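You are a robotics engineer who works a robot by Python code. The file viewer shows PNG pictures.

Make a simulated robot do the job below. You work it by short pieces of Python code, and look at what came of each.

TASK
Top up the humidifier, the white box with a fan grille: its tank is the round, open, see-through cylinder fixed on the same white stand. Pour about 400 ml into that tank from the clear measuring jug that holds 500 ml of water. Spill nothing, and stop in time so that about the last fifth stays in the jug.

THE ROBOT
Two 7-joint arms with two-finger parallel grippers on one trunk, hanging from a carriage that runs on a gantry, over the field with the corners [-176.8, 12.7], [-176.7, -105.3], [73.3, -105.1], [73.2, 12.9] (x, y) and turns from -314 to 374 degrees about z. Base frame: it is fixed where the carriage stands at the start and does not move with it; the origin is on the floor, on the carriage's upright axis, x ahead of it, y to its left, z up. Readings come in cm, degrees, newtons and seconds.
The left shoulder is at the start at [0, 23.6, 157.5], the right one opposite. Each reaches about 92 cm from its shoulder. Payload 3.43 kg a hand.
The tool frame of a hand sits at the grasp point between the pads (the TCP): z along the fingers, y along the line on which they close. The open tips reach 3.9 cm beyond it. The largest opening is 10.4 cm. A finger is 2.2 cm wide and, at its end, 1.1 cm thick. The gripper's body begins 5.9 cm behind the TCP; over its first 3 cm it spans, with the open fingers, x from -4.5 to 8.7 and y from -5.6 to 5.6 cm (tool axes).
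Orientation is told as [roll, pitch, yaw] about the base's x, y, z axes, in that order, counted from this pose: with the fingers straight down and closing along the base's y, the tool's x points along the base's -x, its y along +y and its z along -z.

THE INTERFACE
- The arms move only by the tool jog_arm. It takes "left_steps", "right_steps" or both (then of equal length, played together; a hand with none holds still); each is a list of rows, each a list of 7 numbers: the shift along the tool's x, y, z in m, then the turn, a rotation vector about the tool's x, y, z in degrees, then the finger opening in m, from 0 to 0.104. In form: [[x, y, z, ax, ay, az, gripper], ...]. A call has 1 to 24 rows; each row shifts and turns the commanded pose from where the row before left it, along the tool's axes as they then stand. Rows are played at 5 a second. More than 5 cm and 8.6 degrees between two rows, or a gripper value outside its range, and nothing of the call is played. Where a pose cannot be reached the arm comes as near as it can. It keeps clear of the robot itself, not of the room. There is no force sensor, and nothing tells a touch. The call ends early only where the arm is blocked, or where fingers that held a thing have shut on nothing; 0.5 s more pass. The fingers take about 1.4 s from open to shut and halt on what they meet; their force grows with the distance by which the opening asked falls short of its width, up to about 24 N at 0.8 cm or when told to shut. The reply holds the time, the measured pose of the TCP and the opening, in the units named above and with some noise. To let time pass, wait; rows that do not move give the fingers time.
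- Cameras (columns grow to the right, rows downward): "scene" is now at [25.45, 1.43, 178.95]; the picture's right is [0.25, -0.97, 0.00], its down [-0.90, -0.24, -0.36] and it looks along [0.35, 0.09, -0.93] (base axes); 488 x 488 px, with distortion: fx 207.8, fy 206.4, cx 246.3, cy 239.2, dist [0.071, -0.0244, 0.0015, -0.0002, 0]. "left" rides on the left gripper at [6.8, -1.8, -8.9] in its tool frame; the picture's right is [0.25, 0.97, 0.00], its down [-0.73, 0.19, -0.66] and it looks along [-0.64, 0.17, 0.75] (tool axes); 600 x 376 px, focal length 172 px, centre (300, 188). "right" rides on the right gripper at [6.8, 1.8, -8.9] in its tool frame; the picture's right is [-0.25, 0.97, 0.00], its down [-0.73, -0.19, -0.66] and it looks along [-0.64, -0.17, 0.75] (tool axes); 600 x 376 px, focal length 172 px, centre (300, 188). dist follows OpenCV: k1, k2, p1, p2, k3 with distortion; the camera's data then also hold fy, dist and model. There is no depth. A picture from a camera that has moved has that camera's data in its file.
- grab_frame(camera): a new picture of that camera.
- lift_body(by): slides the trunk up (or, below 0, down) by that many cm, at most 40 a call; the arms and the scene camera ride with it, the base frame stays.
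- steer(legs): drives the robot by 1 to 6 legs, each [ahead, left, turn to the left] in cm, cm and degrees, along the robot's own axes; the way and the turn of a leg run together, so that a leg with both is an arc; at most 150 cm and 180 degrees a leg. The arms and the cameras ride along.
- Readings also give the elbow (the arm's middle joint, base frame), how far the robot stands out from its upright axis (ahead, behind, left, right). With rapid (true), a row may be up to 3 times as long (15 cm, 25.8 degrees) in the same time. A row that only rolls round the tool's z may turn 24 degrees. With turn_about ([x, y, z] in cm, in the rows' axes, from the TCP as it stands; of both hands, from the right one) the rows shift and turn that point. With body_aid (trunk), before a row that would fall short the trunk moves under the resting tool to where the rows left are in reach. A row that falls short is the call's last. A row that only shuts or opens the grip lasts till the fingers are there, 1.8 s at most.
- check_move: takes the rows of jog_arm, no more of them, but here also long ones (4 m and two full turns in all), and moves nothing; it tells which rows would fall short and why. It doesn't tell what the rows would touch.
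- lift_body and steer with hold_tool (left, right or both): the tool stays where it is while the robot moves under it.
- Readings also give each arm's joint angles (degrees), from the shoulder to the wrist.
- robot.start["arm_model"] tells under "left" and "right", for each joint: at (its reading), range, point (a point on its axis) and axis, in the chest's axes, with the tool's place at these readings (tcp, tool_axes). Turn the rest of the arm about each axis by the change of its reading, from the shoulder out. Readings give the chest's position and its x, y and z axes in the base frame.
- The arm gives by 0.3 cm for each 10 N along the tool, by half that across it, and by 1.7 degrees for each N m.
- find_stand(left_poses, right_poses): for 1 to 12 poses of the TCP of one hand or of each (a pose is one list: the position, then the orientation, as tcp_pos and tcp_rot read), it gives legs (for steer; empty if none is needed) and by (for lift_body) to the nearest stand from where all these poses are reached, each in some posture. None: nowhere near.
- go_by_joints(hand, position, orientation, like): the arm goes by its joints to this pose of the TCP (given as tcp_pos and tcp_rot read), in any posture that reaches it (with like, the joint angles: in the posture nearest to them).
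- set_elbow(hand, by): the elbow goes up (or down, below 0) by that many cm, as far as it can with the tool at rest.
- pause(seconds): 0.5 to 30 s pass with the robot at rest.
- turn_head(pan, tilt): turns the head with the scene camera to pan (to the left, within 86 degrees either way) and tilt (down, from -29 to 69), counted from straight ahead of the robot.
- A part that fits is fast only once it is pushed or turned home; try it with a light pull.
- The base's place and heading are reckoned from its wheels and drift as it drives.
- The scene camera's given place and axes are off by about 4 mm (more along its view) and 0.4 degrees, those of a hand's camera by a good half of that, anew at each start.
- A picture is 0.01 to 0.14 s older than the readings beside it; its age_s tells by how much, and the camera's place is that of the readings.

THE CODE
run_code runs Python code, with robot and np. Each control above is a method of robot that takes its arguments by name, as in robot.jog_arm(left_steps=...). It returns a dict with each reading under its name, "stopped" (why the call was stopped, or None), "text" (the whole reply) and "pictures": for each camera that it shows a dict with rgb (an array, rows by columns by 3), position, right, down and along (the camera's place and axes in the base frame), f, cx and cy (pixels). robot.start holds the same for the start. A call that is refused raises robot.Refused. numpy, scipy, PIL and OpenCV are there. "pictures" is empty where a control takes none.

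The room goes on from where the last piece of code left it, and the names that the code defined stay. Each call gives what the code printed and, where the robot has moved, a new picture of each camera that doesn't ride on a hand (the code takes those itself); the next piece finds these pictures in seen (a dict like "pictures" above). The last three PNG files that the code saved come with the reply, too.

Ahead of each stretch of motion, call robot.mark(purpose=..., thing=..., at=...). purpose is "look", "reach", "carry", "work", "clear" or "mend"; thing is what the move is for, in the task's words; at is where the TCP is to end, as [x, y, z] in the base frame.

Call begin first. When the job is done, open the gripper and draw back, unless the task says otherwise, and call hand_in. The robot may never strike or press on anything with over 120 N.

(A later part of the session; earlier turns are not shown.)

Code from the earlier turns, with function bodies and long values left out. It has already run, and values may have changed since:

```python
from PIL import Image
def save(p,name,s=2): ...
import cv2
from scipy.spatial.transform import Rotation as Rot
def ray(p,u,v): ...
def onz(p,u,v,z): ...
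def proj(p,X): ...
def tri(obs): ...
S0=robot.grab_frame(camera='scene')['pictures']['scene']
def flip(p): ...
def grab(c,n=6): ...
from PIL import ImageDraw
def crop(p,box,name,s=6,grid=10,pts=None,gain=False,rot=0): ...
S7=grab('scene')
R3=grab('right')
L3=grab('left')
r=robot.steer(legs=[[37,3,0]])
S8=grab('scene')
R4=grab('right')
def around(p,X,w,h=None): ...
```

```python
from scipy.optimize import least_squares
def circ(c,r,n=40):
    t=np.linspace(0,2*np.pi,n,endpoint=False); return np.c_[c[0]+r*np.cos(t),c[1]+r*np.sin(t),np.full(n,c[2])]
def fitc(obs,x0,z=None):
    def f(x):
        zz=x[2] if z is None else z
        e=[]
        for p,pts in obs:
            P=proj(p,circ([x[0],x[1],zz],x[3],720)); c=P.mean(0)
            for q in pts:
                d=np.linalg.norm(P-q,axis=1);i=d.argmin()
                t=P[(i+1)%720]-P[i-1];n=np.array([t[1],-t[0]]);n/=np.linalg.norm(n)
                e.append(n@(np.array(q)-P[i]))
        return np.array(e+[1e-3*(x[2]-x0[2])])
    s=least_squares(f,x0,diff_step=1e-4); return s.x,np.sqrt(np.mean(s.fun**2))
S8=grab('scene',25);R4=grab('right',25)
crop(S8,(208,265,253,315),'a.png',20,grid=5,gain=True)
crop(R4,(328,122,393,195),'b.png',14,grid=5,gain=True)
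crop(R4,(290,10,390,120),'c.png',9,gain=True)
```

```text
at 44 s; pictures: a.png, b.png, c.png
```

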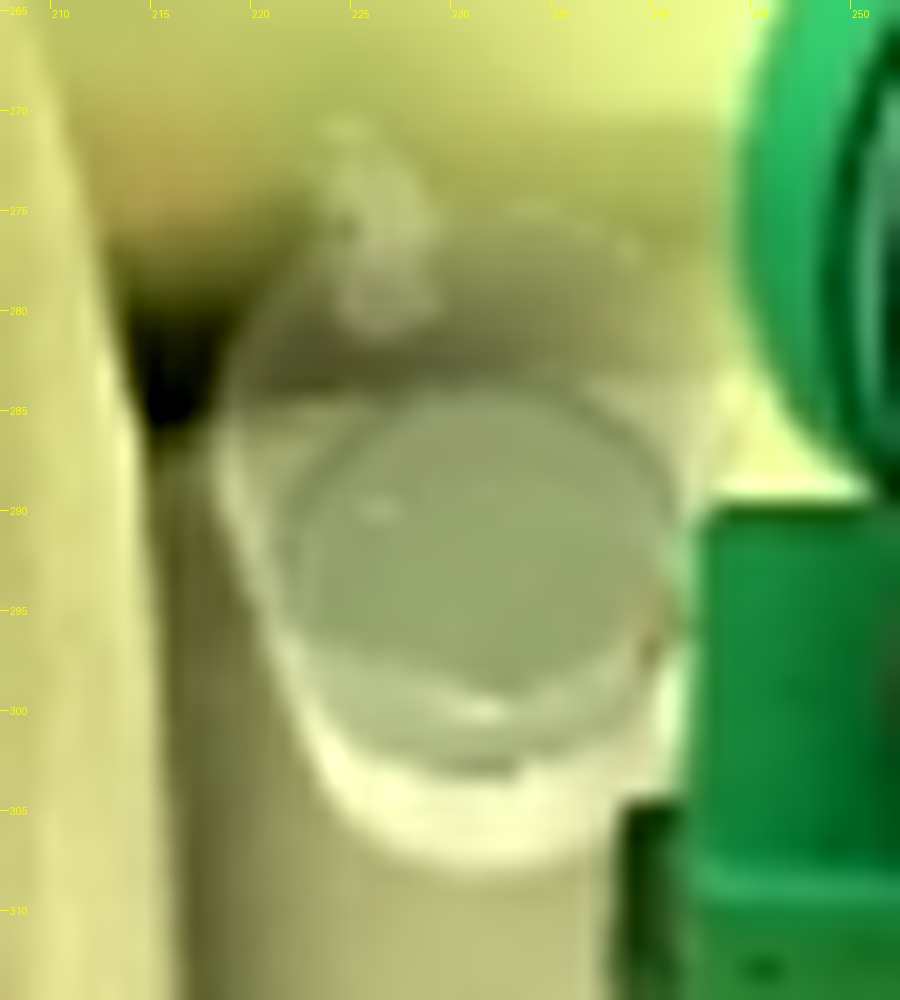

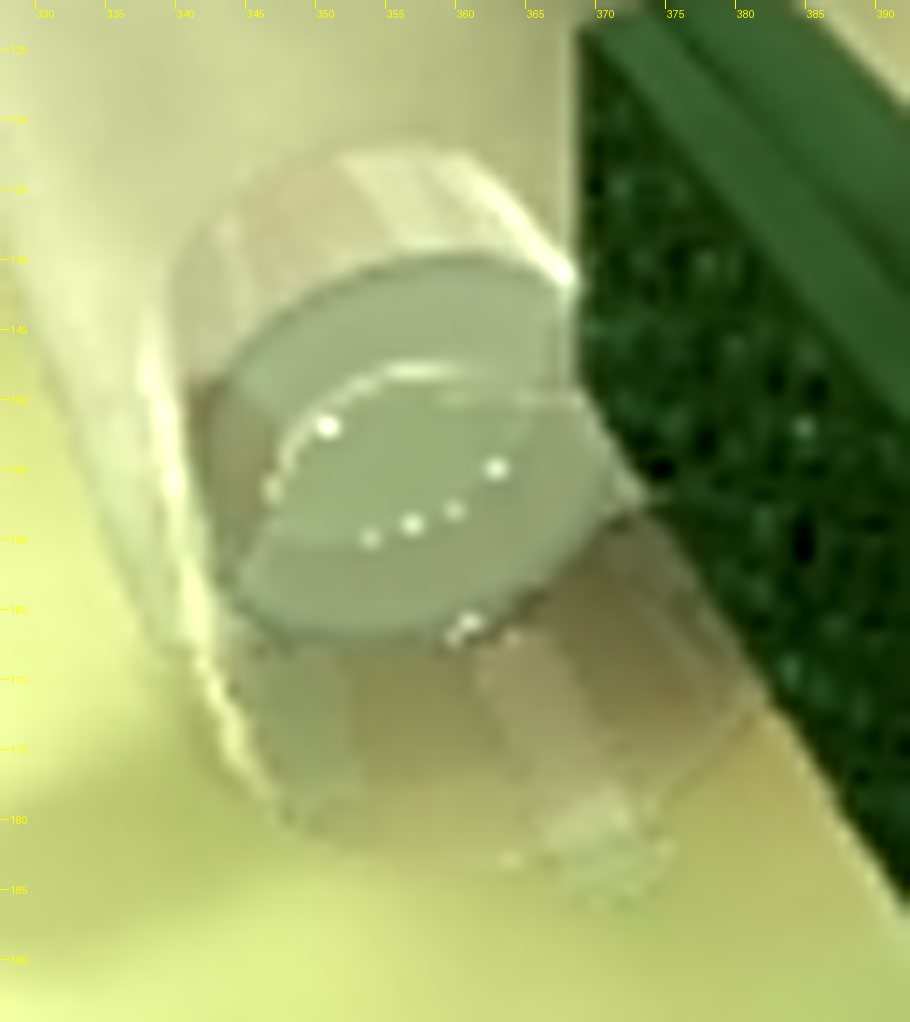

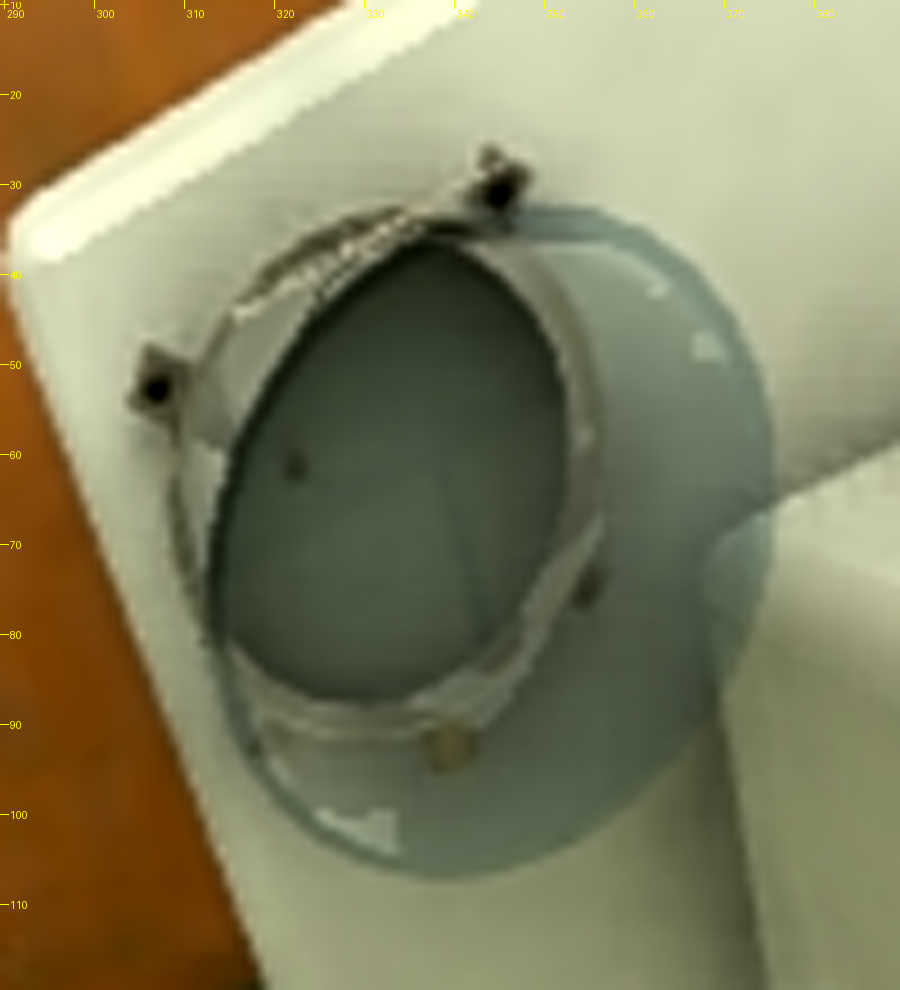

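```python
def px(box,s,pts): return [(box[0]+x/s-.5,box[1]+y/s-.5) for x,y in pts]
bS=(208,265);bR=(328,122)
wS=px(bS,20,[(490,385),(350,435),(280,560),(330,730),(470,780),(620,715),(680,550),(630,435)])
wR=px(bR,14,[(450,252),(330,280),(240,350),(205,450),(225,580),(330,648),(450,632),(560,560),(540,272)])
wR3=px((320,145),10,[(500,700),(420,720),(368,780),(385,825),(440,842),(540,815),(590,760),(570,718)])
wS7=px((200,212),12,[(360,215),(280,245),(260,300),(290,352),(360,373),(440,345),(460,285),(430,232)])
print('water',fitc([(S8,wS),(R4,wR),(R3,wR3),(S7,wS7)],[76,41,84,5]))
print('water',fitc([(R4,wR),(R3,wR3)],[76,41,84,5]))
print('water',fitc([(S8,wS),(S7,wS7)],[76,41,84,5]))
b4=px(bR,14,[(400,143),(300,160),(220,210),(175,280),(370,545),(415,530),(497,475)])
b8=px(bS,20,[(480,875),(380,852),(330,805),(580,855)])
b3=px((320,145),10,[(455,597),(400,612),(367,645),(510,607)])
print('base',fitc([(S8,b8),(R4,b4),(R3,b3)],[76,41,78,5]))
print('base R4',fitc([(R4,b4)],[76,41,78,5],z=78))
r4=px(bR,14,[(225,600),(215,680),(245,780),(310,835),(400,862),(510,855),(660,795),(750,715),(560,400)])
r8=px(bS,20,[(215,430),(250,310),(330,235),(520,200),(640,248),(722,390),(290,625)])
print('rim',fitc([(S8,r8),(R4,r4)],[76,41,91,6]))
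t4=px((290,10),9,[(560,205),(690,260),(760,380),(775,500),(725,690),(600,820),(450,882),(300,830),(225,720),(207,600),(230,460),(300,335)])
t3=px((320,145),10,[(490,440),(360,475),(270,560),(270,640),(340,685),(430,693),(560,650),(635,550),(590,465)])
print('tank rim',fitc([(R4,t4),(R3,t3)],[75.5,14.7,94,6]))
print('bolts',tri([(R4,*px((290,10),9,[(498,192)])[0]),(R3,362,158)]),tri([(R4,*px((290,10),9,[(156,388)])[0]),(R3,336.5,167)]))
for z in (89,90,91,92):
    print(z,'spout',onz(S8,*px(bS,20,[(490,718)])[0],z),onz(R4,*px(bR,14,[(345,388)])[0],z),'handle',onz(S8,*px(bS,20,[(350,125)])[0],z-1),onz(R4,*px(bR,14,[(620,895)])[0],z-1))
print('wall',onz(R4,300,132,9),'stand back', onz(R4,338.5,168,78))
```

```text
water (array([75.8 , 39.35, 85.15,  5.09]), np.float64(0.6434407547279941))
water (array([75.59, 39.25, 85.12,  5.05]), np.float64(0.4181767188492308))
water (array([76.18, 39.13, 85.97,  5.11]), np.float64(0.3120296291577396))
base (array([75.66, 40.12, 78.82,  5.55]), np.float64(0.503683377848128))
base R4 (array([75.26, 40.57, 78.  ,  5.69]), np.float64(0.27712396618139823))
rim (array([75.67, 40.05, 91.94,  5.92]), np.float64(0.6908308635014998))
tank rim (array([75.09, 13.98, 95.2 ,  5.95]), np.float64(0.2508897154579987))
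bolts (array([70.23,  9.02, 78.52]), [0.05466025990181767, 0.05466025990183236]) (array([80.11,  9.05, 78.36]), [0.03716770059087064, 0.03716770059090335])
89 spout [75.85 34.17 89.  ] [76.75 34.4  89.  ] handle [74.26 51.11 88.  ] [73.65 51.93 88.  ]
90 spout [75.85 33.73 90.  ] [76.84 33.77 90.  ] handle [74.27 50.49 89.  ] [73.8  50.94 89.  ]
91 spout [75.84 33.29 91.  ] [76.92 33.14 91.  ] handle [74.29 49.87 90.  ] [73.95 49.95 90.  ]
92 spout [75.84 32.85 92.  ] [77.   32.51 92.  ] handle [74.3  49.25 91.  ] [74.1  48.95 91.  ]
wall [102.56  54.19   9.  ] stand back [82.65 47.23 78.  ]
at 44 s; pictures: none, as the robot has not moved
```

```python
AM=robot.start['arm_model']
def fk(q,hand='right'):
    m=AM[hand];R=np.eye(3);t=np.zeros(3);P=[]
    for i in range(7):
        p=np.array(m['point'][i]);a=np.array(m['axis'][i]);a=a/np.linalg.norm(a)
        P.append(R@p+t)
        Ri=cv2.Rodrigues(a*np.radians(q[i]-m['at'][i]))[0]
        t=R@(p-Ri@p)+t;R=R@Ri
    return R@np.array(m['tcp'])+t,R@np.array(m['tool_axes']).T,np.array(P)
D=np.diag([-1.,1,-1])
def Rz(a): return Rot.from_euler('z',a,degrees=True).as_matrix()
def rpy2R(r): return Rot.from_euler('xyz',r,degrees=True).as_matrix()@D
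def R2rpy(R): return Rot.from_matrix(R@D).as_euler('xyz',degrees=True)
RNG=np.array(AM['right']['range'])
def ik(p,R,q0,hand='right'):
    def f(q):
        a,B,_=fk(q,hand)
        m=np.minimum(q-RNG[:,0],RNG[:,1]-q)
        return np.r_[a-p,30*cv2.Rodrigues(B@R.T)[0].ravel(),0.002*(q-q0),0.004*np.maximum(0,20-m)]
    s=least_squares(f,np.clip(q0,RNG[:,0]+.1,RNG[:,1]-.1),bounds=(RNG[:,0],RNG[:,1]),max_nfev=40)
    return s.x,np.linalg.norm(s.fun[:6])
def jugR(az,th): # jug frame: x spout, z up
    return Rz(az)@Rot.from_euler('y',th,degrees=True).as_matrix()
def path(up,azp):
    G=np.diag([-1.,1,-1]) if up else np.diag([1.,-1,-1])
    g=np.array([0,5.8,-1.1]);lip=np.array([6.8,0,0])
    out=[]
    for z in (12,0,8): out.append((np.array([75.6,40,92+z])+jugR(-81,0)@g,jugR(-81,0)@G))
    for az,th,L in [((-81+azp)/2,10,[76,25,100]),(azp,25,[76,19,100]),(azp,45,[76,16,99]),(azp,60,[76,16,98]),(azp,72,[76,16,98]),(azp,85,[76,16,98])]:
        J=jugR(az,th);out.append((np.array(L)+J@(g-lip),J@G))
    return out
qn=np.array(r['right_joint angles'])
def trial(st,up,azp,show=True):
    C=Rz(st[2]);c=np.array([st[0],st[1],st[3]]);q=qn.copy();P=path(up,azp)
    p0,R0_,_=fk(q);p0=C@p0+c;R0_=C@R0_
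    y0=st[2]; best=None
    for y1 in ([279,-81] if up else [99]):
        q=qn.copy();log=[];em=0
        for s in np.linspace(0,1,7)[1:]:
            q,e=ik(C.T@(p0+(P[0][0]-p0)*s-c),C.T@rpy2R([0,0,y0+(y1-y0)*s]),q);em=max(em,e)
        for p,R in P:
            q,e=ik(C.T@(p-c),C.T@R,q);em=max(em,e);log.append(np.r_[q,e,C@fk(q)[2][3]+c])
        print(st,up,azp,y1,'maxerr',round(em,2))
        if em<.3 and show: print(np.array(log).round(0))
for st in [(72,-27,115,138)]:
    for up in (1,0):
        for azp in (-95,-120): trial(st,up,azp)
crop(R4,(200,100,340,200),'a.png',7)
```

```text
(72, -27, 115, 138) 1 -95 279 maxerr 0.0
[[ 13.  17.  60.  22. 138. 122. -39.   0.  89.   4. 123.]
 [ 13.  21.  44.  20. 148. 103. -29.   0.  89.   5. 119.]
 [ 13.  17.  54.  23. 141. 116. -36.   0.  89.   4. 121.]
 [ 11. -19.  68.  56. 138. 117. -27.   0.  91.  -8. 115.]
 [  5. -43.  64.  88. 137. 104. -10.   0.  94. -19. 112.]
 [ -3. -52.  45. 113. 132.  80.  12.   0.  99. -27. 112.]
 [-10. -51.  29. 122. 120.  65.  33.   0. 102. -30. 112.]
 [-15. -50.  18. 126. 102.  58.  53.   0. 105. -30. 112.]
 [-21. -49.  13. 124.  78.  59.  74.   0. 107. -30. 112.]]
(72, -27, 115, 138) 1 -95 -81 maxerr 54.56
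(72, -27, 115, 138) 1 -120 279 maxerr 0.0
[[ 13.  17.  60.  22. 138. 122. -39.   0.  89.   4. 123.]
 [ 13.  21.  44.  20. 148. 103. -29.   0.  89.   5. 119.]
 [ 13.  17.  54.  23. 141. 116. -36.   0.  89.   4. 121.]
 [ 11. -21.  67.  61. 135. 120. -17.   0.  91.  -9. 114.]
 [  1. -45.  63.  91. 122. 115.  12.   0.  95. -20. 112.]
 [-13. -51.  49. 108. 106. 105.  30.   0.  99. -24. 112.]
 [-23. -51.  42. 109.  90. 102.  44.   0. 102. -25. 111.]
 [-29. -51.  39. 106.  76. 104.  51.   0. 103. -24. 111.]
 [-34. -49.  37. 101.  60. 109.  56.   0. 104. -23. 111.]]
(72, -27, 115, 138) 1 -120 -81 maxerr 54.56
(72, -27, 115, 138) 0 -95 99 maxerr 12.88
(72, -27, 115, 138) 0 -120 99 maxerr 12.67
at 44 s; pictures: a.png
```

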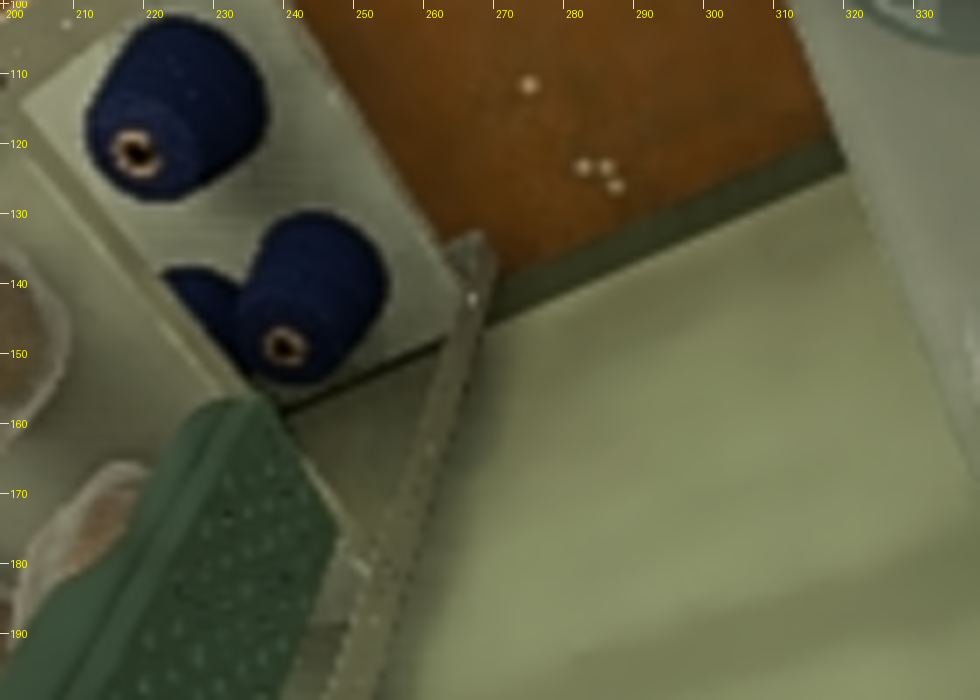

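```python
print('skirting foot',[onz(R4,*q,0) for q in px((200,100),7,[(500,278),(830,130)])])
print('skirting top',[onz(R4,*q,8) for q in px((200,100),7,[(490,328),(845,170)])])
def plane(p,a,b):
    o,d1=ray(p,*a);_,d2=ray(p,*b);n=np.cross(d1,d2);return o,n/np.linalg.norm(n)
o,n=plane(S8,(66,5),(163,228))
for q in [(2,73),(110,184)]:
    o2,d=ray(S0,*q);print('conduit',o2+d*((o-o2)@n)/(d@n))
o,n=plane(S7,(124,3),(175,170))
for q in [(2,73),(110,184)]:
    o2,d=ray(S0,*q);print('conduit',o2+d*((o-o2)@n)/(d@n))
rd=robot.grab_frame(camera='right');print(rd.keys())
T=np.array(r['right_tcp_pos']);Rt=rpy2R(r['right_tcp_rot'])
def ontool(p,u,v,y,T,Rt):
    o,d=ray(p,u,v);o=Rt.T@(o-T);d=Rt.T@d;return o+d*(y-o[1])/d[1]
for q in [(369,124),(370,150),(419,185),(412,215)]: print('pad+',ontool(R4,*q,5.2,T,Rt))
for q in [(236,157),(248,175),(201,225),(222,244)]: print('pad-',ontool(R4,*q,-5.2,T,Rt))
for q in [(251.3,341.5),(261,347.3),(266,333),(257.5,328.7)]:
    print('cam box',[Rt.T@(onz(S8,*q,z)-T) for z in (134,137)])
crop(S8,(225,240,320,370),'a.png',8)
crop(S8,(90,340,190,470),'b.png',8)
```

```text
skirting foot [array([128.69,  53.32,   0.  ]), array([87.  , 53.36,  0.  ])]
skirting top [array([130.01,  55.3 ,   8.  ]), array([86.62, 55.04,  8.  ])]
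conduit [ 54.08  52.66 154.43]
conduit [ 53.57  52.65 123.33]
conduit [ 53.85  52.26 154.62]
conduit [ 53.76  53.   122.94]
dict_keys(['stopped', 'text', 'taken', 'pictures'])
pad+ [0.98 5.2  3.49]
pad+ [-0.99  5.2   3.22]
pad+ [ 1.03  5.2  -3.31]
pad+ [-0.88  5.2  -3.35]
pad- [ 0.98 -5.2   3.37]
pad- [-1.07 -5.2   3.61]
pad- [ 0.88 -5.2  -3.26]
pad- [-1.1 -5.2 -3.2]
cam box [array([ 7.94,  3.35, -8.33]), array([  8.68,   3.42, -11.33])]
cam box [array([ 9.  ,  1.4 , -8.33]), array([  9.67,   1.59, -11.33])]
cam box [array([ 6.29,  0.21, -8.33]), array([  7.14,   0.48, -11.33])]
cam box [array([ 5.44,  1.98, -8.33]), array([  6.34,   2.13, -11.33])]
at 44 s; pictures: a.png, b.png
```

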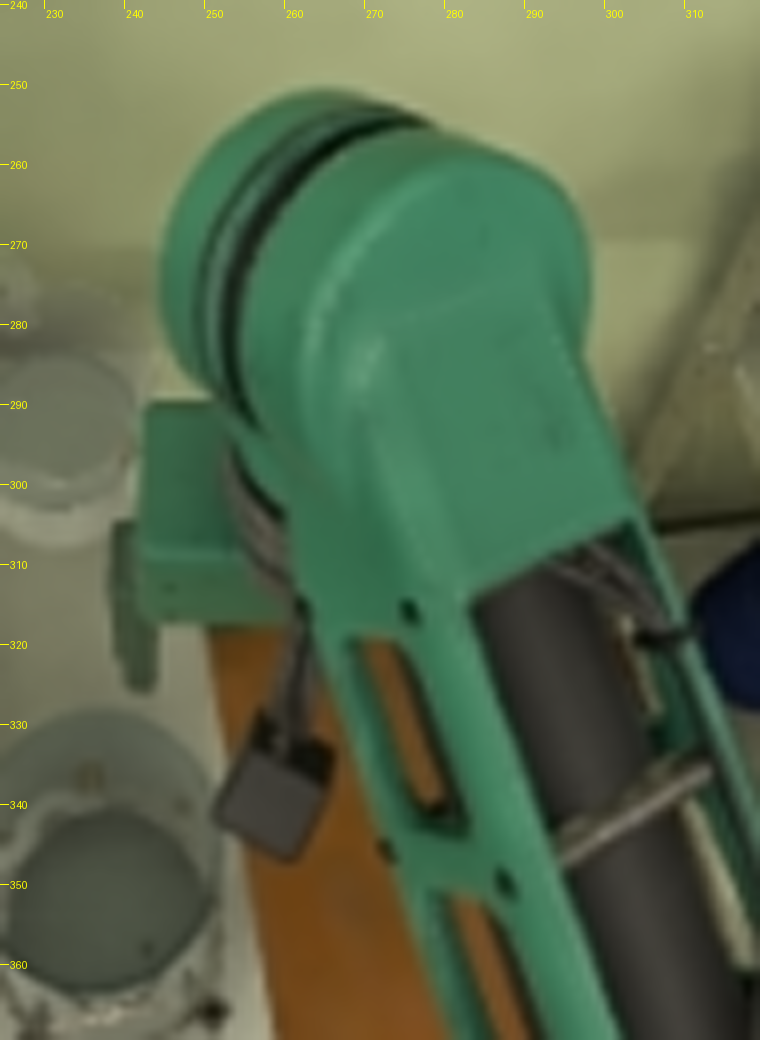

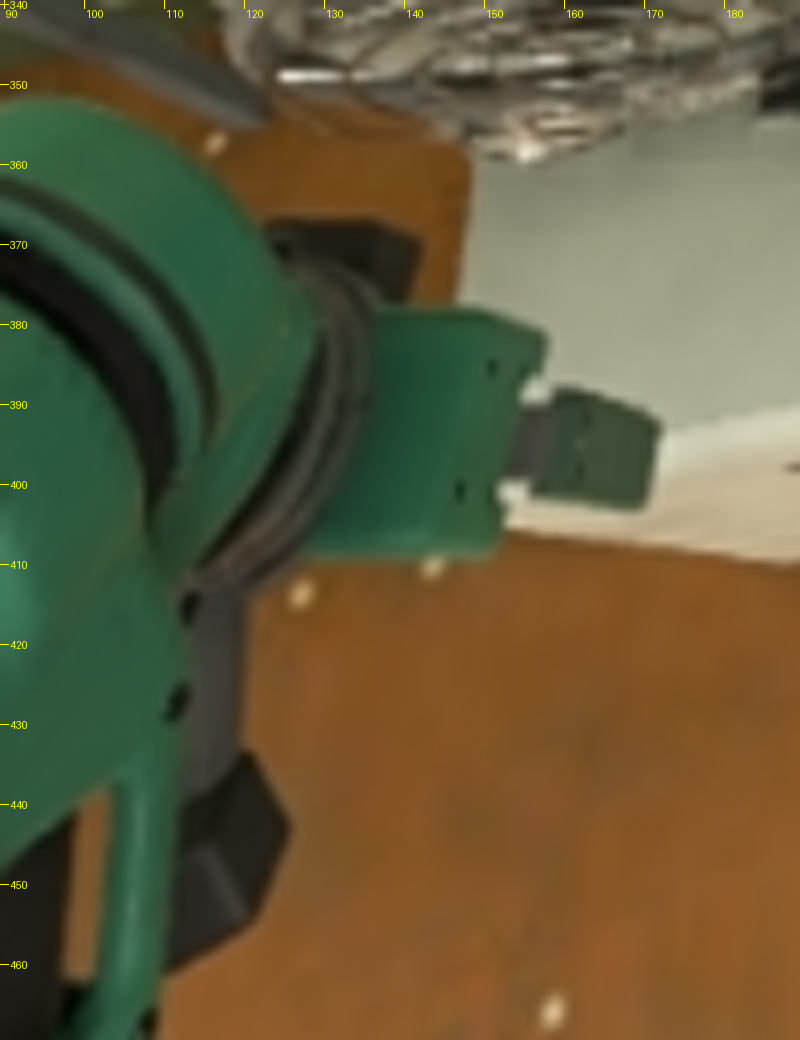

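```python
robot.mark(purpose="reach",thing="clear measuring jug",at=[83,12,106])
r=robot.steer(legs=[[7.8,-2.2,32]],hold_tool='right')
print(r['text'])
if not r['stopped'] and abs(r['right_tcp_pos'][0]-83.2)<2:
    r=robot.lift_body(by=-19.5)
    r=robot.turn_head(pan=-40,tilt=62)
    print(r['text'])
S9=grab('scene',12);R5=grab('right',12);r5=r
save(S9,'a.png');save(R5,'b.png')
```

```text
t: 49.0
left_tcp_pos: [37.09, -5.95, 118.14]
left_tcp_rot: [-0.1, 0.0, 112.1]
left_finger_gap: 10.4
left_joint angles: [2.4, -16.8, 8.0, 126.3, 107.6, 162.0, 105.1]
left_elbow: [51.75, -37.75, 125.47]
right_tcp_pos: [83.27, 12.13, 125.64]
right_tcp_rot: [0.1, 0.1, 80.2]
right_finger_gap: 10.4
right_joint angles: [2.1, -48.9, 65.9, 101.3, 105.1, 164.8, 134.8]
right_elbow: [95.51, -20.92, 132.73]
trunk travel left (down, up): [-58.9, 5.1]
robot x, y, heading: [72.15, -25.78, 111.9]
stands out: [37.4, 19.7, 31.5, 30.9]
chest position: [72.23, -25.96, 157.59]
chest axes: [[-0.3754, 0.9269, 0.0001], [-0.9269, -0.3754, 0.0], [0.0, -0.0001, 1.0]]
head pan, tilt: [0.1, 50.1]
t: 53.1
left_tcp_pos: [37.11, -5.93, 98.72]
left_tcp_rot: [-0.1, 0.0, 112.1]
left_finger_gap: 10.4
left_joint angles: [2.5, -16.2, 7.0, 126.8, 107.4, 162.2, 104.9]
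left_elbow: [52.08, -37.81, 106.06]
right_tcp_pos: [83.28, 12.11, 106.08]
right_tcp_rot: [0.1, 0.1, 80.2]
right_finger_gap: 10.4
right_joint angles: [2.1, -48.9, 65.8, 101.3, 105.2, 164.7, 134.9]
right_elbow: [95.32, -20.79, 113.14]
trunk travel left (down, up): [-39.4, 24.6]
robot x, y, heading: [72.15, -25.77, 112.0]
stands out: [37.4, 19.7, 31.6, 30.9]
chest position: [72.19, -25.89, 138.13]
chest axes: [[-0.3755, 0.9268, 0.0], [-0.9268, -0.3755, 0.0], [0.0, 0.0, 1.0]]
head pan, tilt: [-40.0, 62.0]
at 53 s; pictures: scene, a.png, b.png
```

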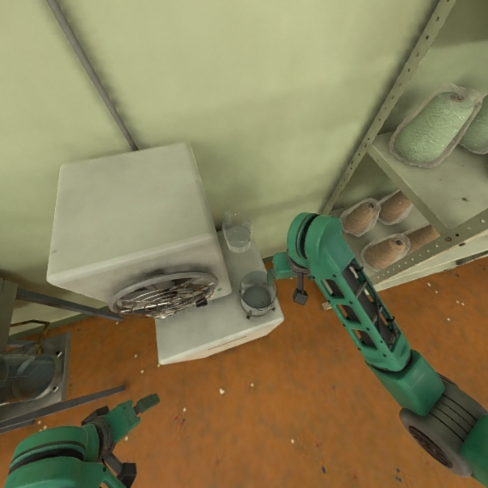

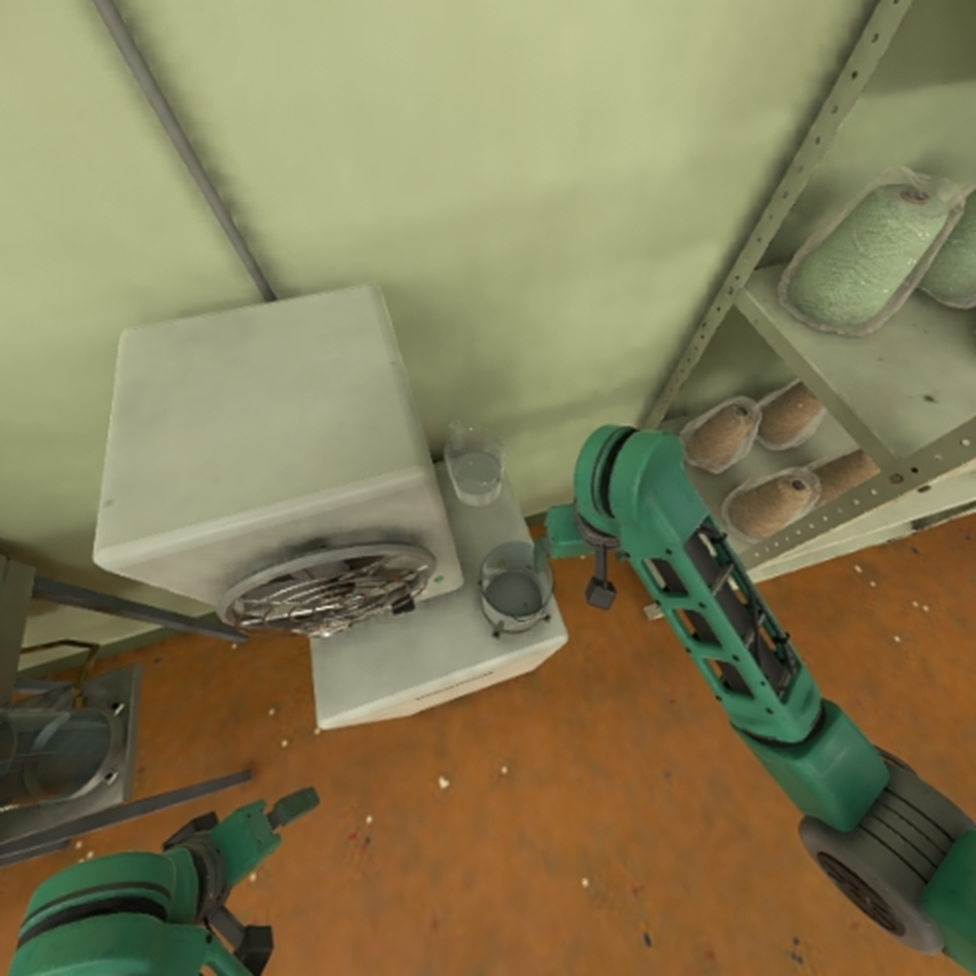

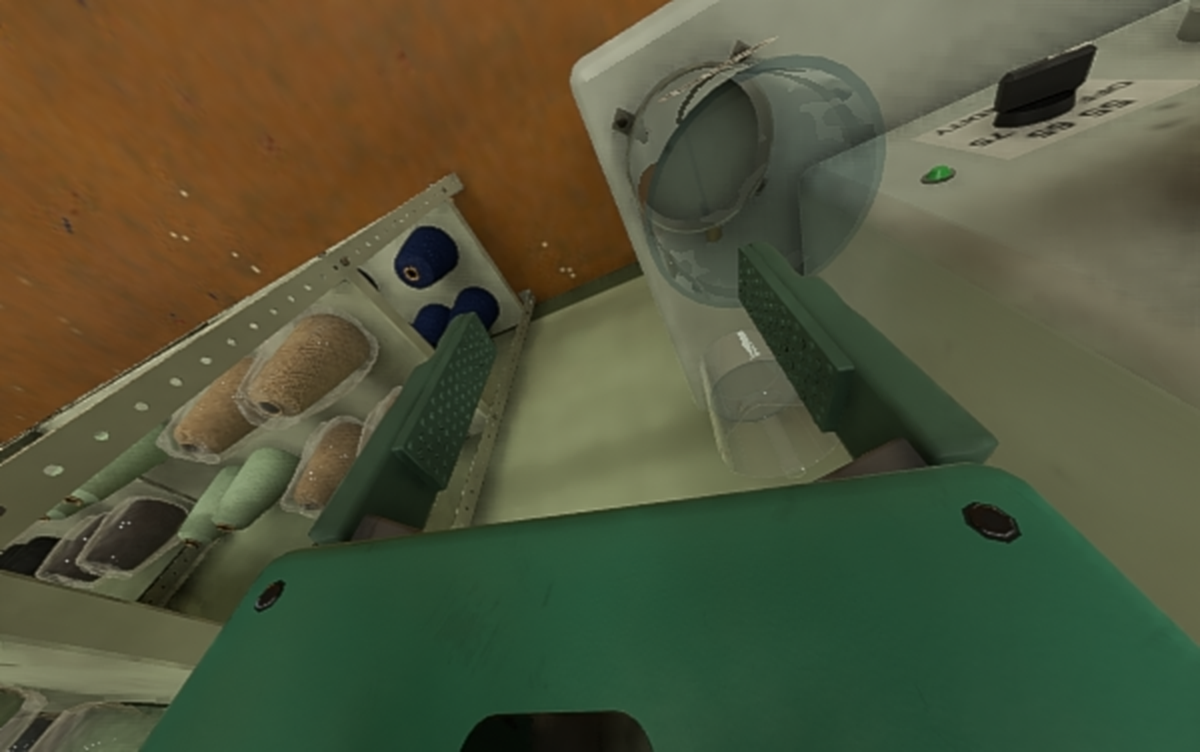

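```python
tank=circ([75.09,13.98,95.2],5.95,60)
jm=np.vstack([circ([75.6,40,92],5.92),circ([75.6,40,78.3],5.55),circ([75.6,40,84.5],5.1)])
crop(R5,(295,10,450,160),'a.png',6,pts=tank,gain=True)
crop(R5,(338,155,432,250),'b.png',10,pts=jm,gain=True)
crop(S9,(212,200,268,262),'c.png',16,pts=jm,gain=True)
```

```text
at 53 s; pictures: a.png, b.png, c.png
```

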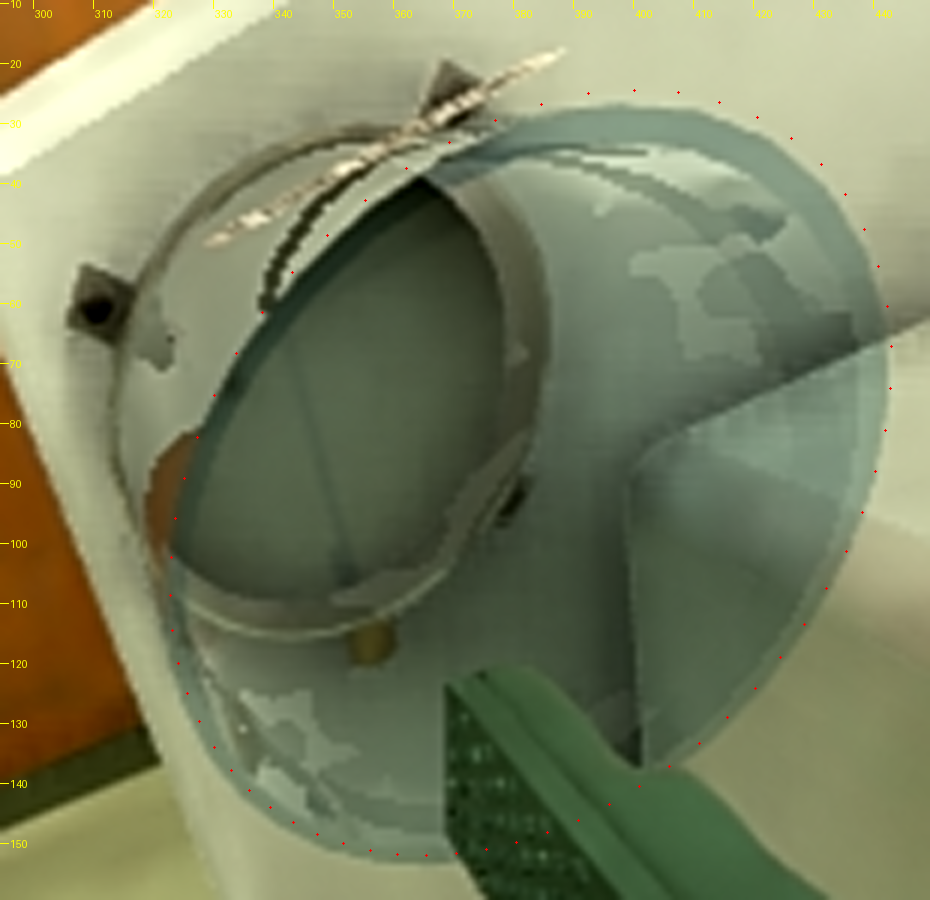

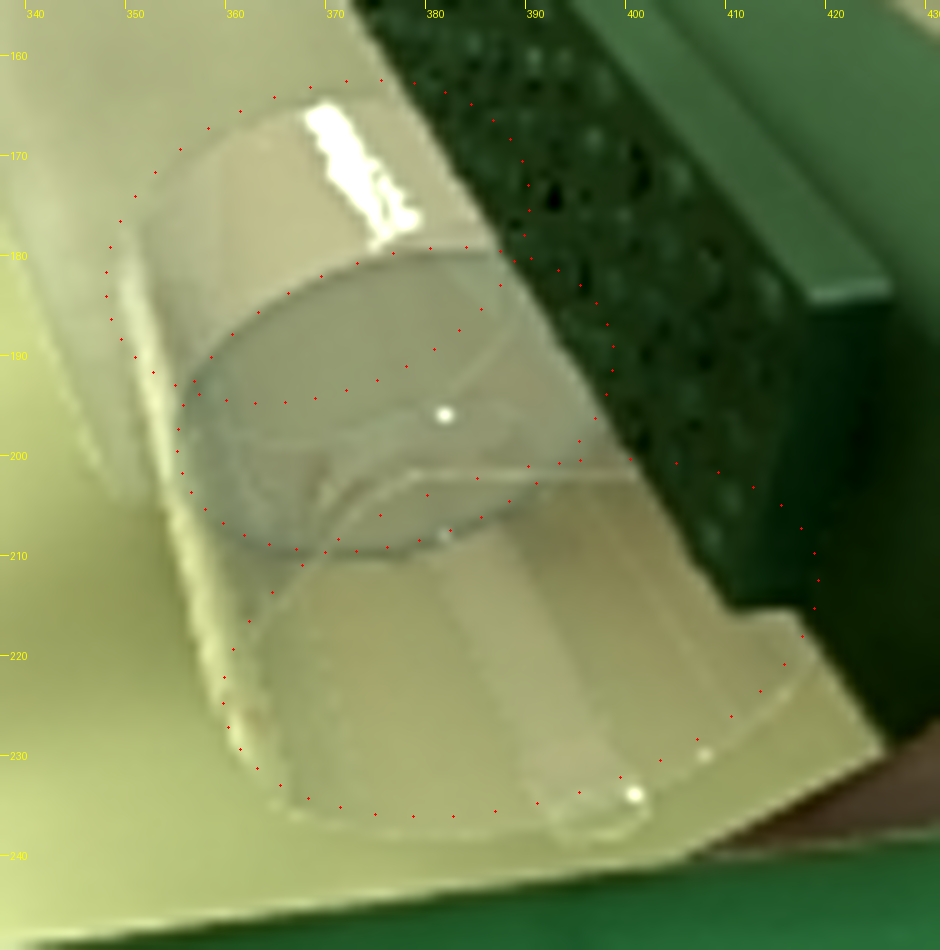

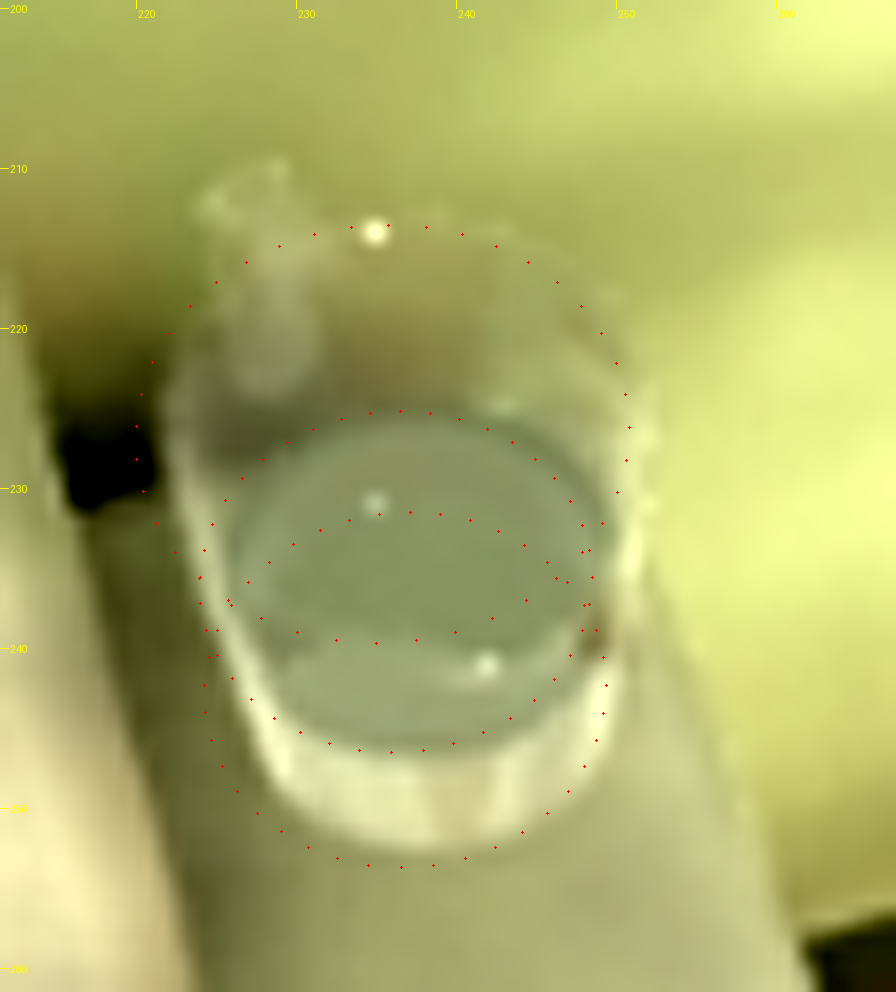

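```python
def rows_from(p,R,poses):
    rows=[]
    for q,B,g in poses:
        d=R.T@(np.array(q)-p)/100;w=Rot.from_matrix(R.T@B).as_rotvec(degrees=True)
        rows.append([float(x) for x in np.r_[d,w,g/100]]);p=np.array(q,float);R=B
    return rows
def meas(r,h='right'): return np.array(r[h+'_tcp_pos']),rpy2R(r[h+'_tcp_rot'])
cmd=list(meas(r))
def brief(r):
    print({k:r[k] for k in ['t','right_tcp_pos','right_tcp_rot','right_finger_gap','right_joint angles','right_elbow','chest position','stopped']})
    tail=r['text'].split('head pan')[-1].split('\n')[1:]
    if tail: print(tail)
def play(poses,**kw):
    global r,cmd
    r=robot.jog_arm(right_steps=rows_from(cmd[0],cmd[1],poses),**kw)
    cmd=list(meas(r)) if r['stopped'] else [np.array(poses[-1][0],float),poses[-1][1]]
    brief(r);return r
def chk(poses): 
    t=robot.check_move(right_steps=rows_from(cmd[0],cmd[1],poses))['text'];print(t);return t
p0=cmd[0].copy();p1=np.array([81.5,40.9,100.5])
P=[]
for i in range(1,25):
    s=i/24;e=s*s*(3-2*s)
    p=p0+(p1-p0)*e;p[2]=p0[2]+(p1[2]-p0[2])*e**3
    P.append((p,rpy2R([0,0,80.2+(279-80.2)*s]),10.4-6.4*min(1,s*1.5)))
t=chk(P)
```

```text
every row is in reach
at 53 s; pictures: scene
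```

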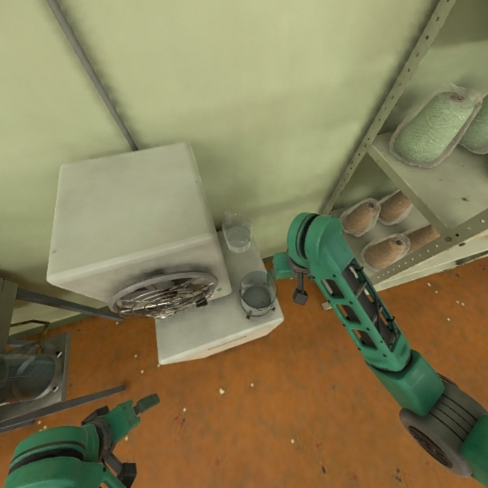

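```python
robot.mark(purpose="reach",thing="clear measuring jug",at=[81.5,40.9,91])
play(P)
R6=grab('right',15);r6=r
save(R6,'a.png')
bx=around(R6,[75.6,40,88],95);print(bx)
crop(R6,bx,'b.png',6,pts=jm,gain=True)
crop(R6,bx,'c.png',6,gain=True)
```

```text
{'t': 58.4, 'right_tcp_pos': [81.57, 40.7, 100.48], 'right_tcp_rot': [0.1, 0.0, -80.9], 'right_finger_gap': 4.0, 'right_joint angles': [9.9, 16.9, 57.8, 20.9, 140.4, 117.5, -36.4], 'right_elbow': [89.48, 3.81, 121.78], 'chest position': [72.2, -25.9, 138.16], 'stopped': None}
(156, 33, 346, 223)
at 58 s; pictures: scene, a.png, b.png, c.png
```

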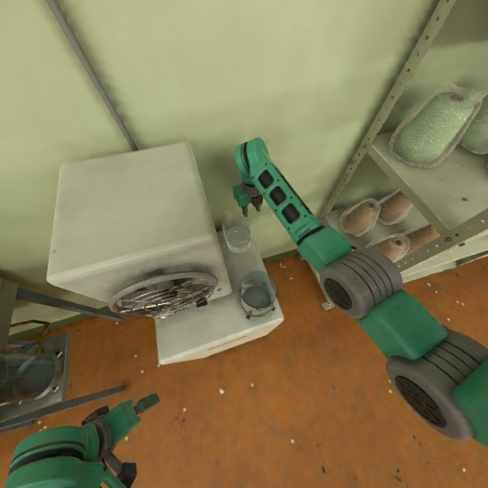

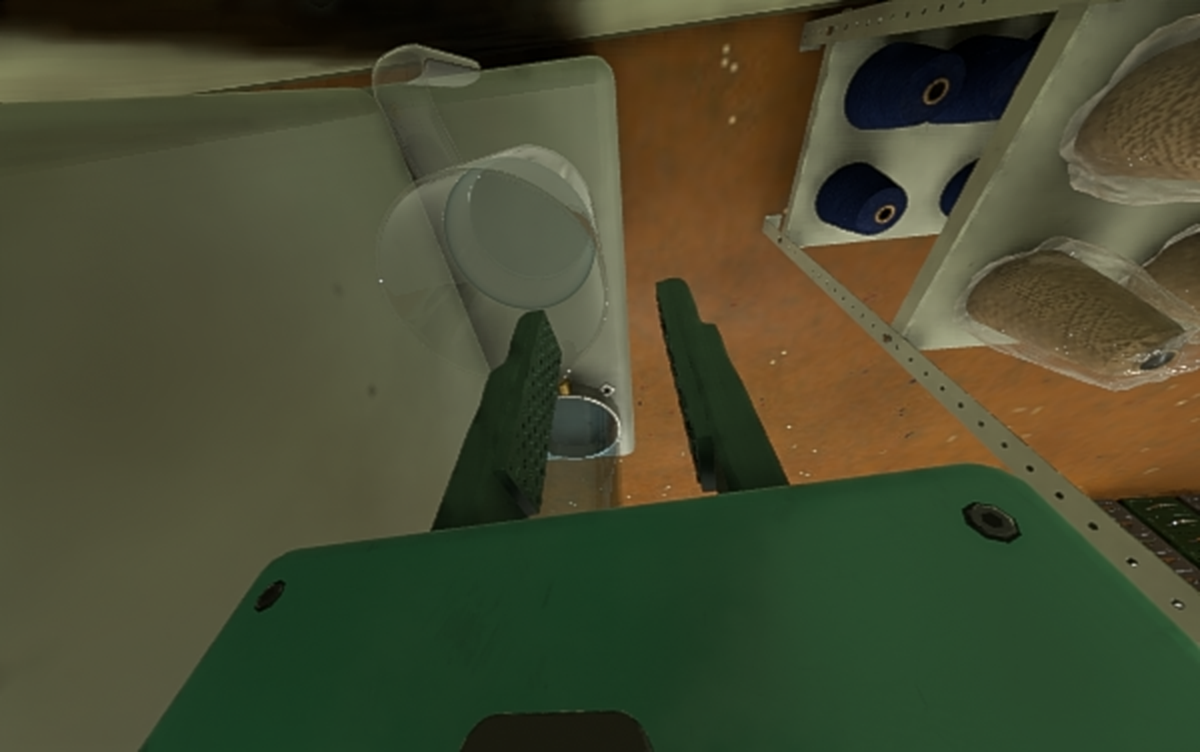

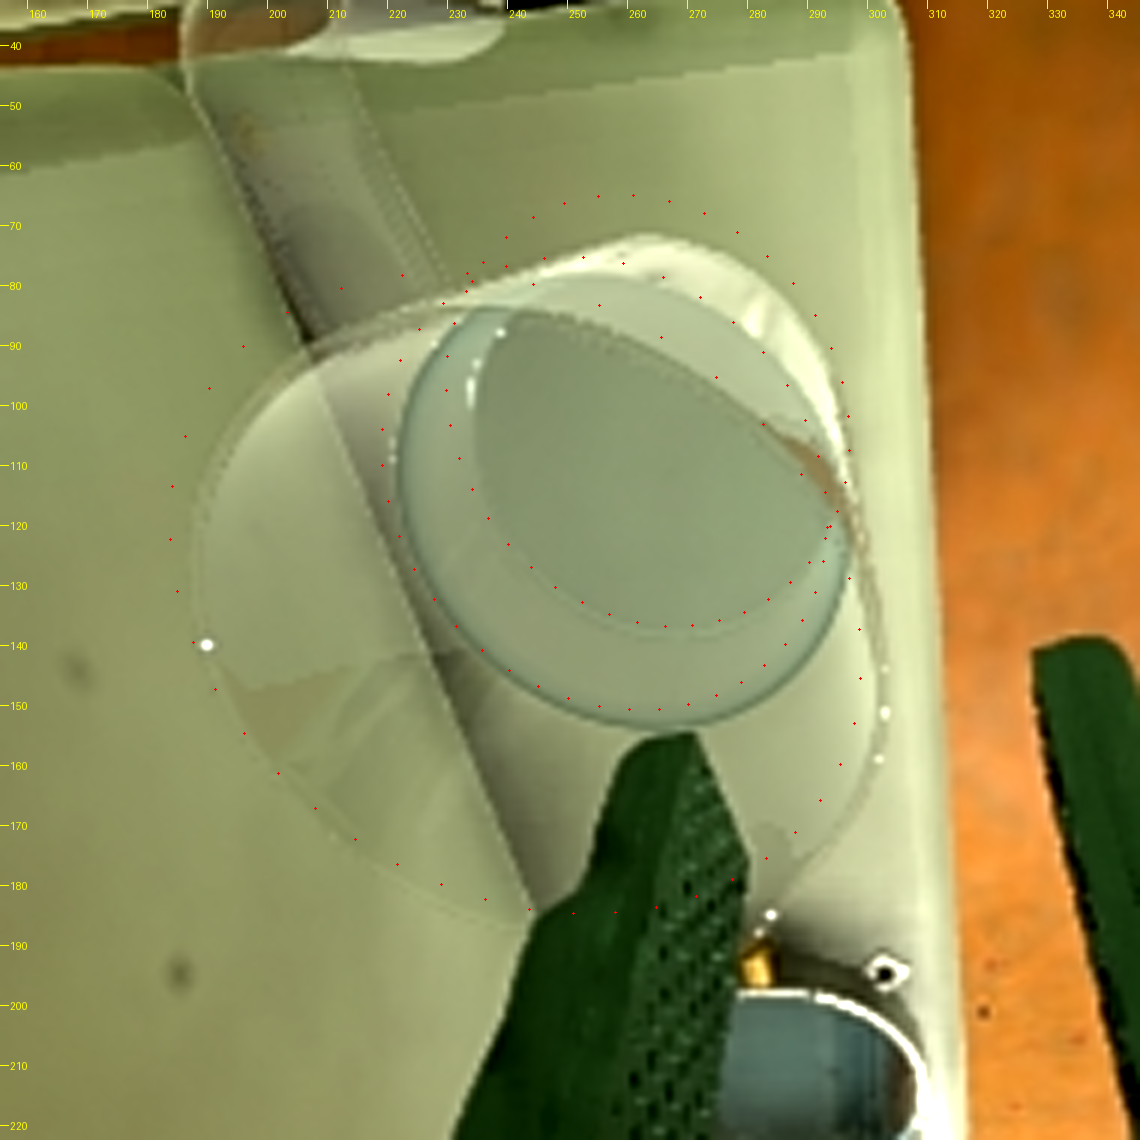

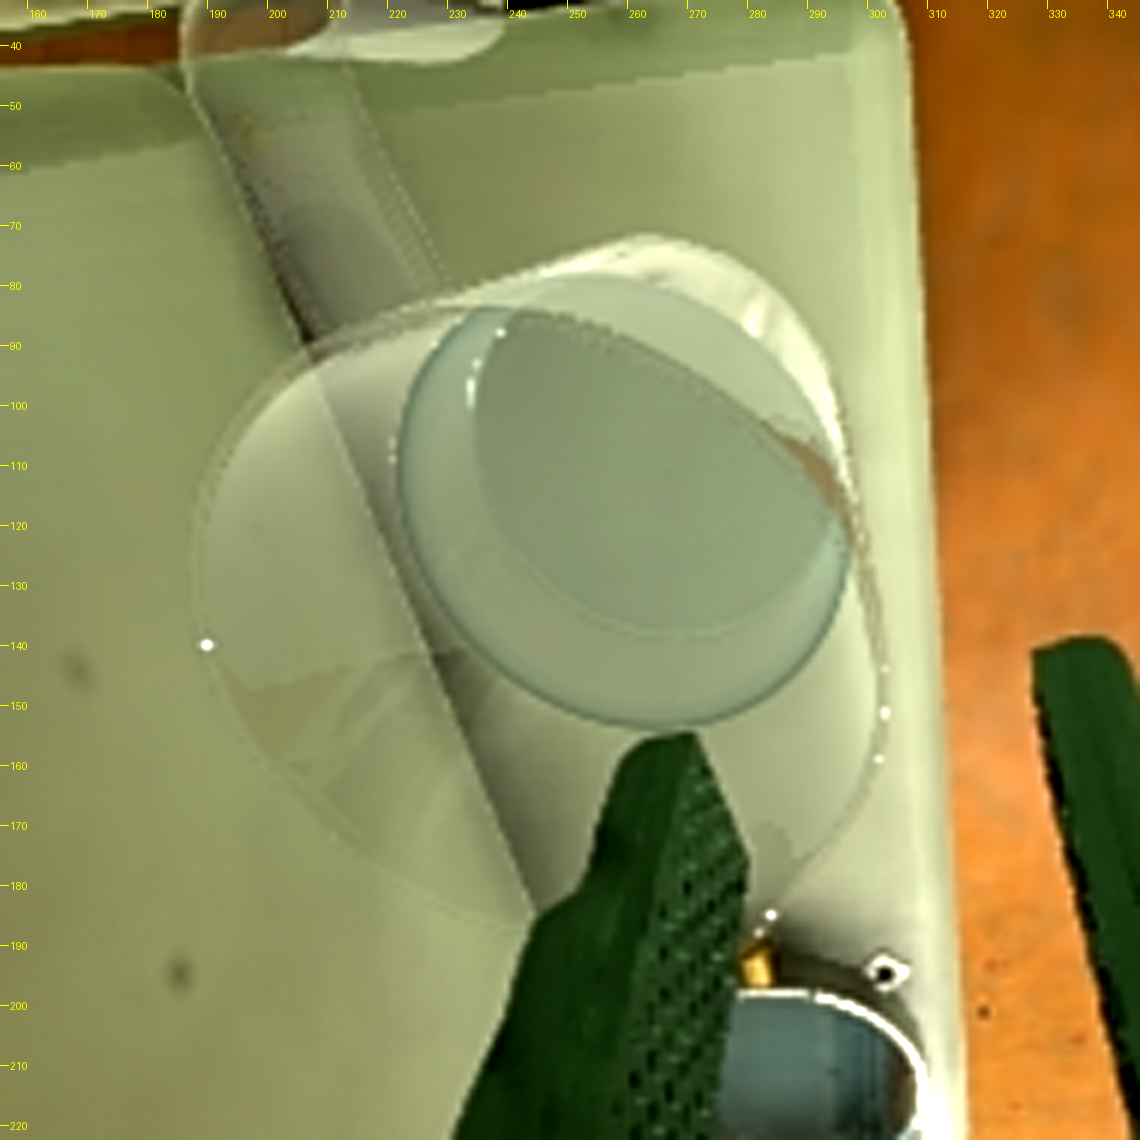

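```python
b6=(156,33)
rim6=px(b6,6,[(193,560),(212,475),(265,385),(340,330),(440,303),(560,313),(680,358),(790,440),(855,525),(884,630),(888,720),(865,810),(205,650),(260,760),(340,842),(440,900)])
w6=px(b6,6,[(397,470),(420,375),(480,305),(600,272),(700,297),(780,362),(835,450),(848,550),(810,655),(740,715),(650,733),(540,705),(450,625),(408,550)])
ba6=px(b6,6,[(650,233),(730,256),(800,318),(474,430),(495,520),(570,605),(670,637),(770,612)])
b5=(338,155)
rim5=px(b5,10,[(255,635),(228,700),(245,770),(300,818),(400,838),(500,832),(700,758),(790,690),(630,476)])
w5=px(b5,10,[(470,249),(350,267),(240,325),(180,400),(200,515),(300,560),(420,550),(520,505),(600,445)])
ba5=px(b5,10,[(380,99),(300,108),(200,160),(140,225),(480,368)])
print('rim',fitc([(R6,rim6),(R5,rim5),(R4,r4)],[76,41,91,6]))
print('water',fitc([(R6,w6),(R5,w5),(R4,wR)],[76,41,84,5]))
print('base',fitc([(R6,ba6),(R5,ba5),(R4,b4)],[76,41,78,5]))
for z in (91.5,92,92.5): print(z,fitc([(R6,rim6)],[76,41,z,6],z=z))
t5=px((295,10),6,[(620,103),(740,128),(840,215),(888,350),(868,500),(800,630),(700,738),(420,863),(300,835),(215,750),(172,620),(180,500),(225,380),(310,255),(430,165)])
print('tank',fitc([(R5,t5),(R4,t4),(R3,t3)],[75,14,95,6]),fitc([(R5,t5),(R4,t4)],[75,14,95,6]))
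for z in (90,91):
  print('handle edges',[onz(R6,*q,z) for q in px(b6,6,[(190,90),(305,335),(345,65),(448,285)])])
print('spout',onz(R5,*px(b5,10,[(385,478)])[0],92),onz(S9,*px((212,200),16,[(475,680)])[0],92))
crop(R6,(160,10,280,100),'a.png',8,gain=True)
```

```text
rim (array([76.08, 39.7 , 92.59,  5.9 ]), np.float64(1.0275845072960559))
water (array([75.94, 39.64, 84.9 ,  5.19]), np.float64(0.8050743179574154))
base (array([75.91, 39.7 , 79.34,  5.26]), np.float64(1.0798903404620581))
91.5 (array([75.73, 39.13, 91.5 ,  6.32]), np.float64(0.43365396705996817))
92 (array([75.92, 39.38, 92.  ,  6.14]), np.float64(0.433653967062232))
92.5 (array([76.1 , 39.62, 92.5 ,  5.96]), np.float64(0.43365396706470394))
tank (array([75.12, 14.11, 95.09,  5.97]), np.float64(0.4744698798004019)) (array([75.12, 14.11, 95.08,  5.97]), np.float64(0.5381530565037606))
handle edges [array([72.65, 48.2 , 90.  ]), array([72.9 , 45.05, 90.  ]), array([74.99, 48.24, 90.  ]), array([75.48, 45.5 , 90.  ])]
handle edges [array([73.16, 48.18, 91.  ]), array([73.39, 45.19, 91.  ]), array([75.38, 48.22, 91.  ]), array([75.84, 45.62, 91.  ])]
spout [77.2  33.33 92.  ] [75.66 32.74 92.  ]
at 58 s; pictures: a.png
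```

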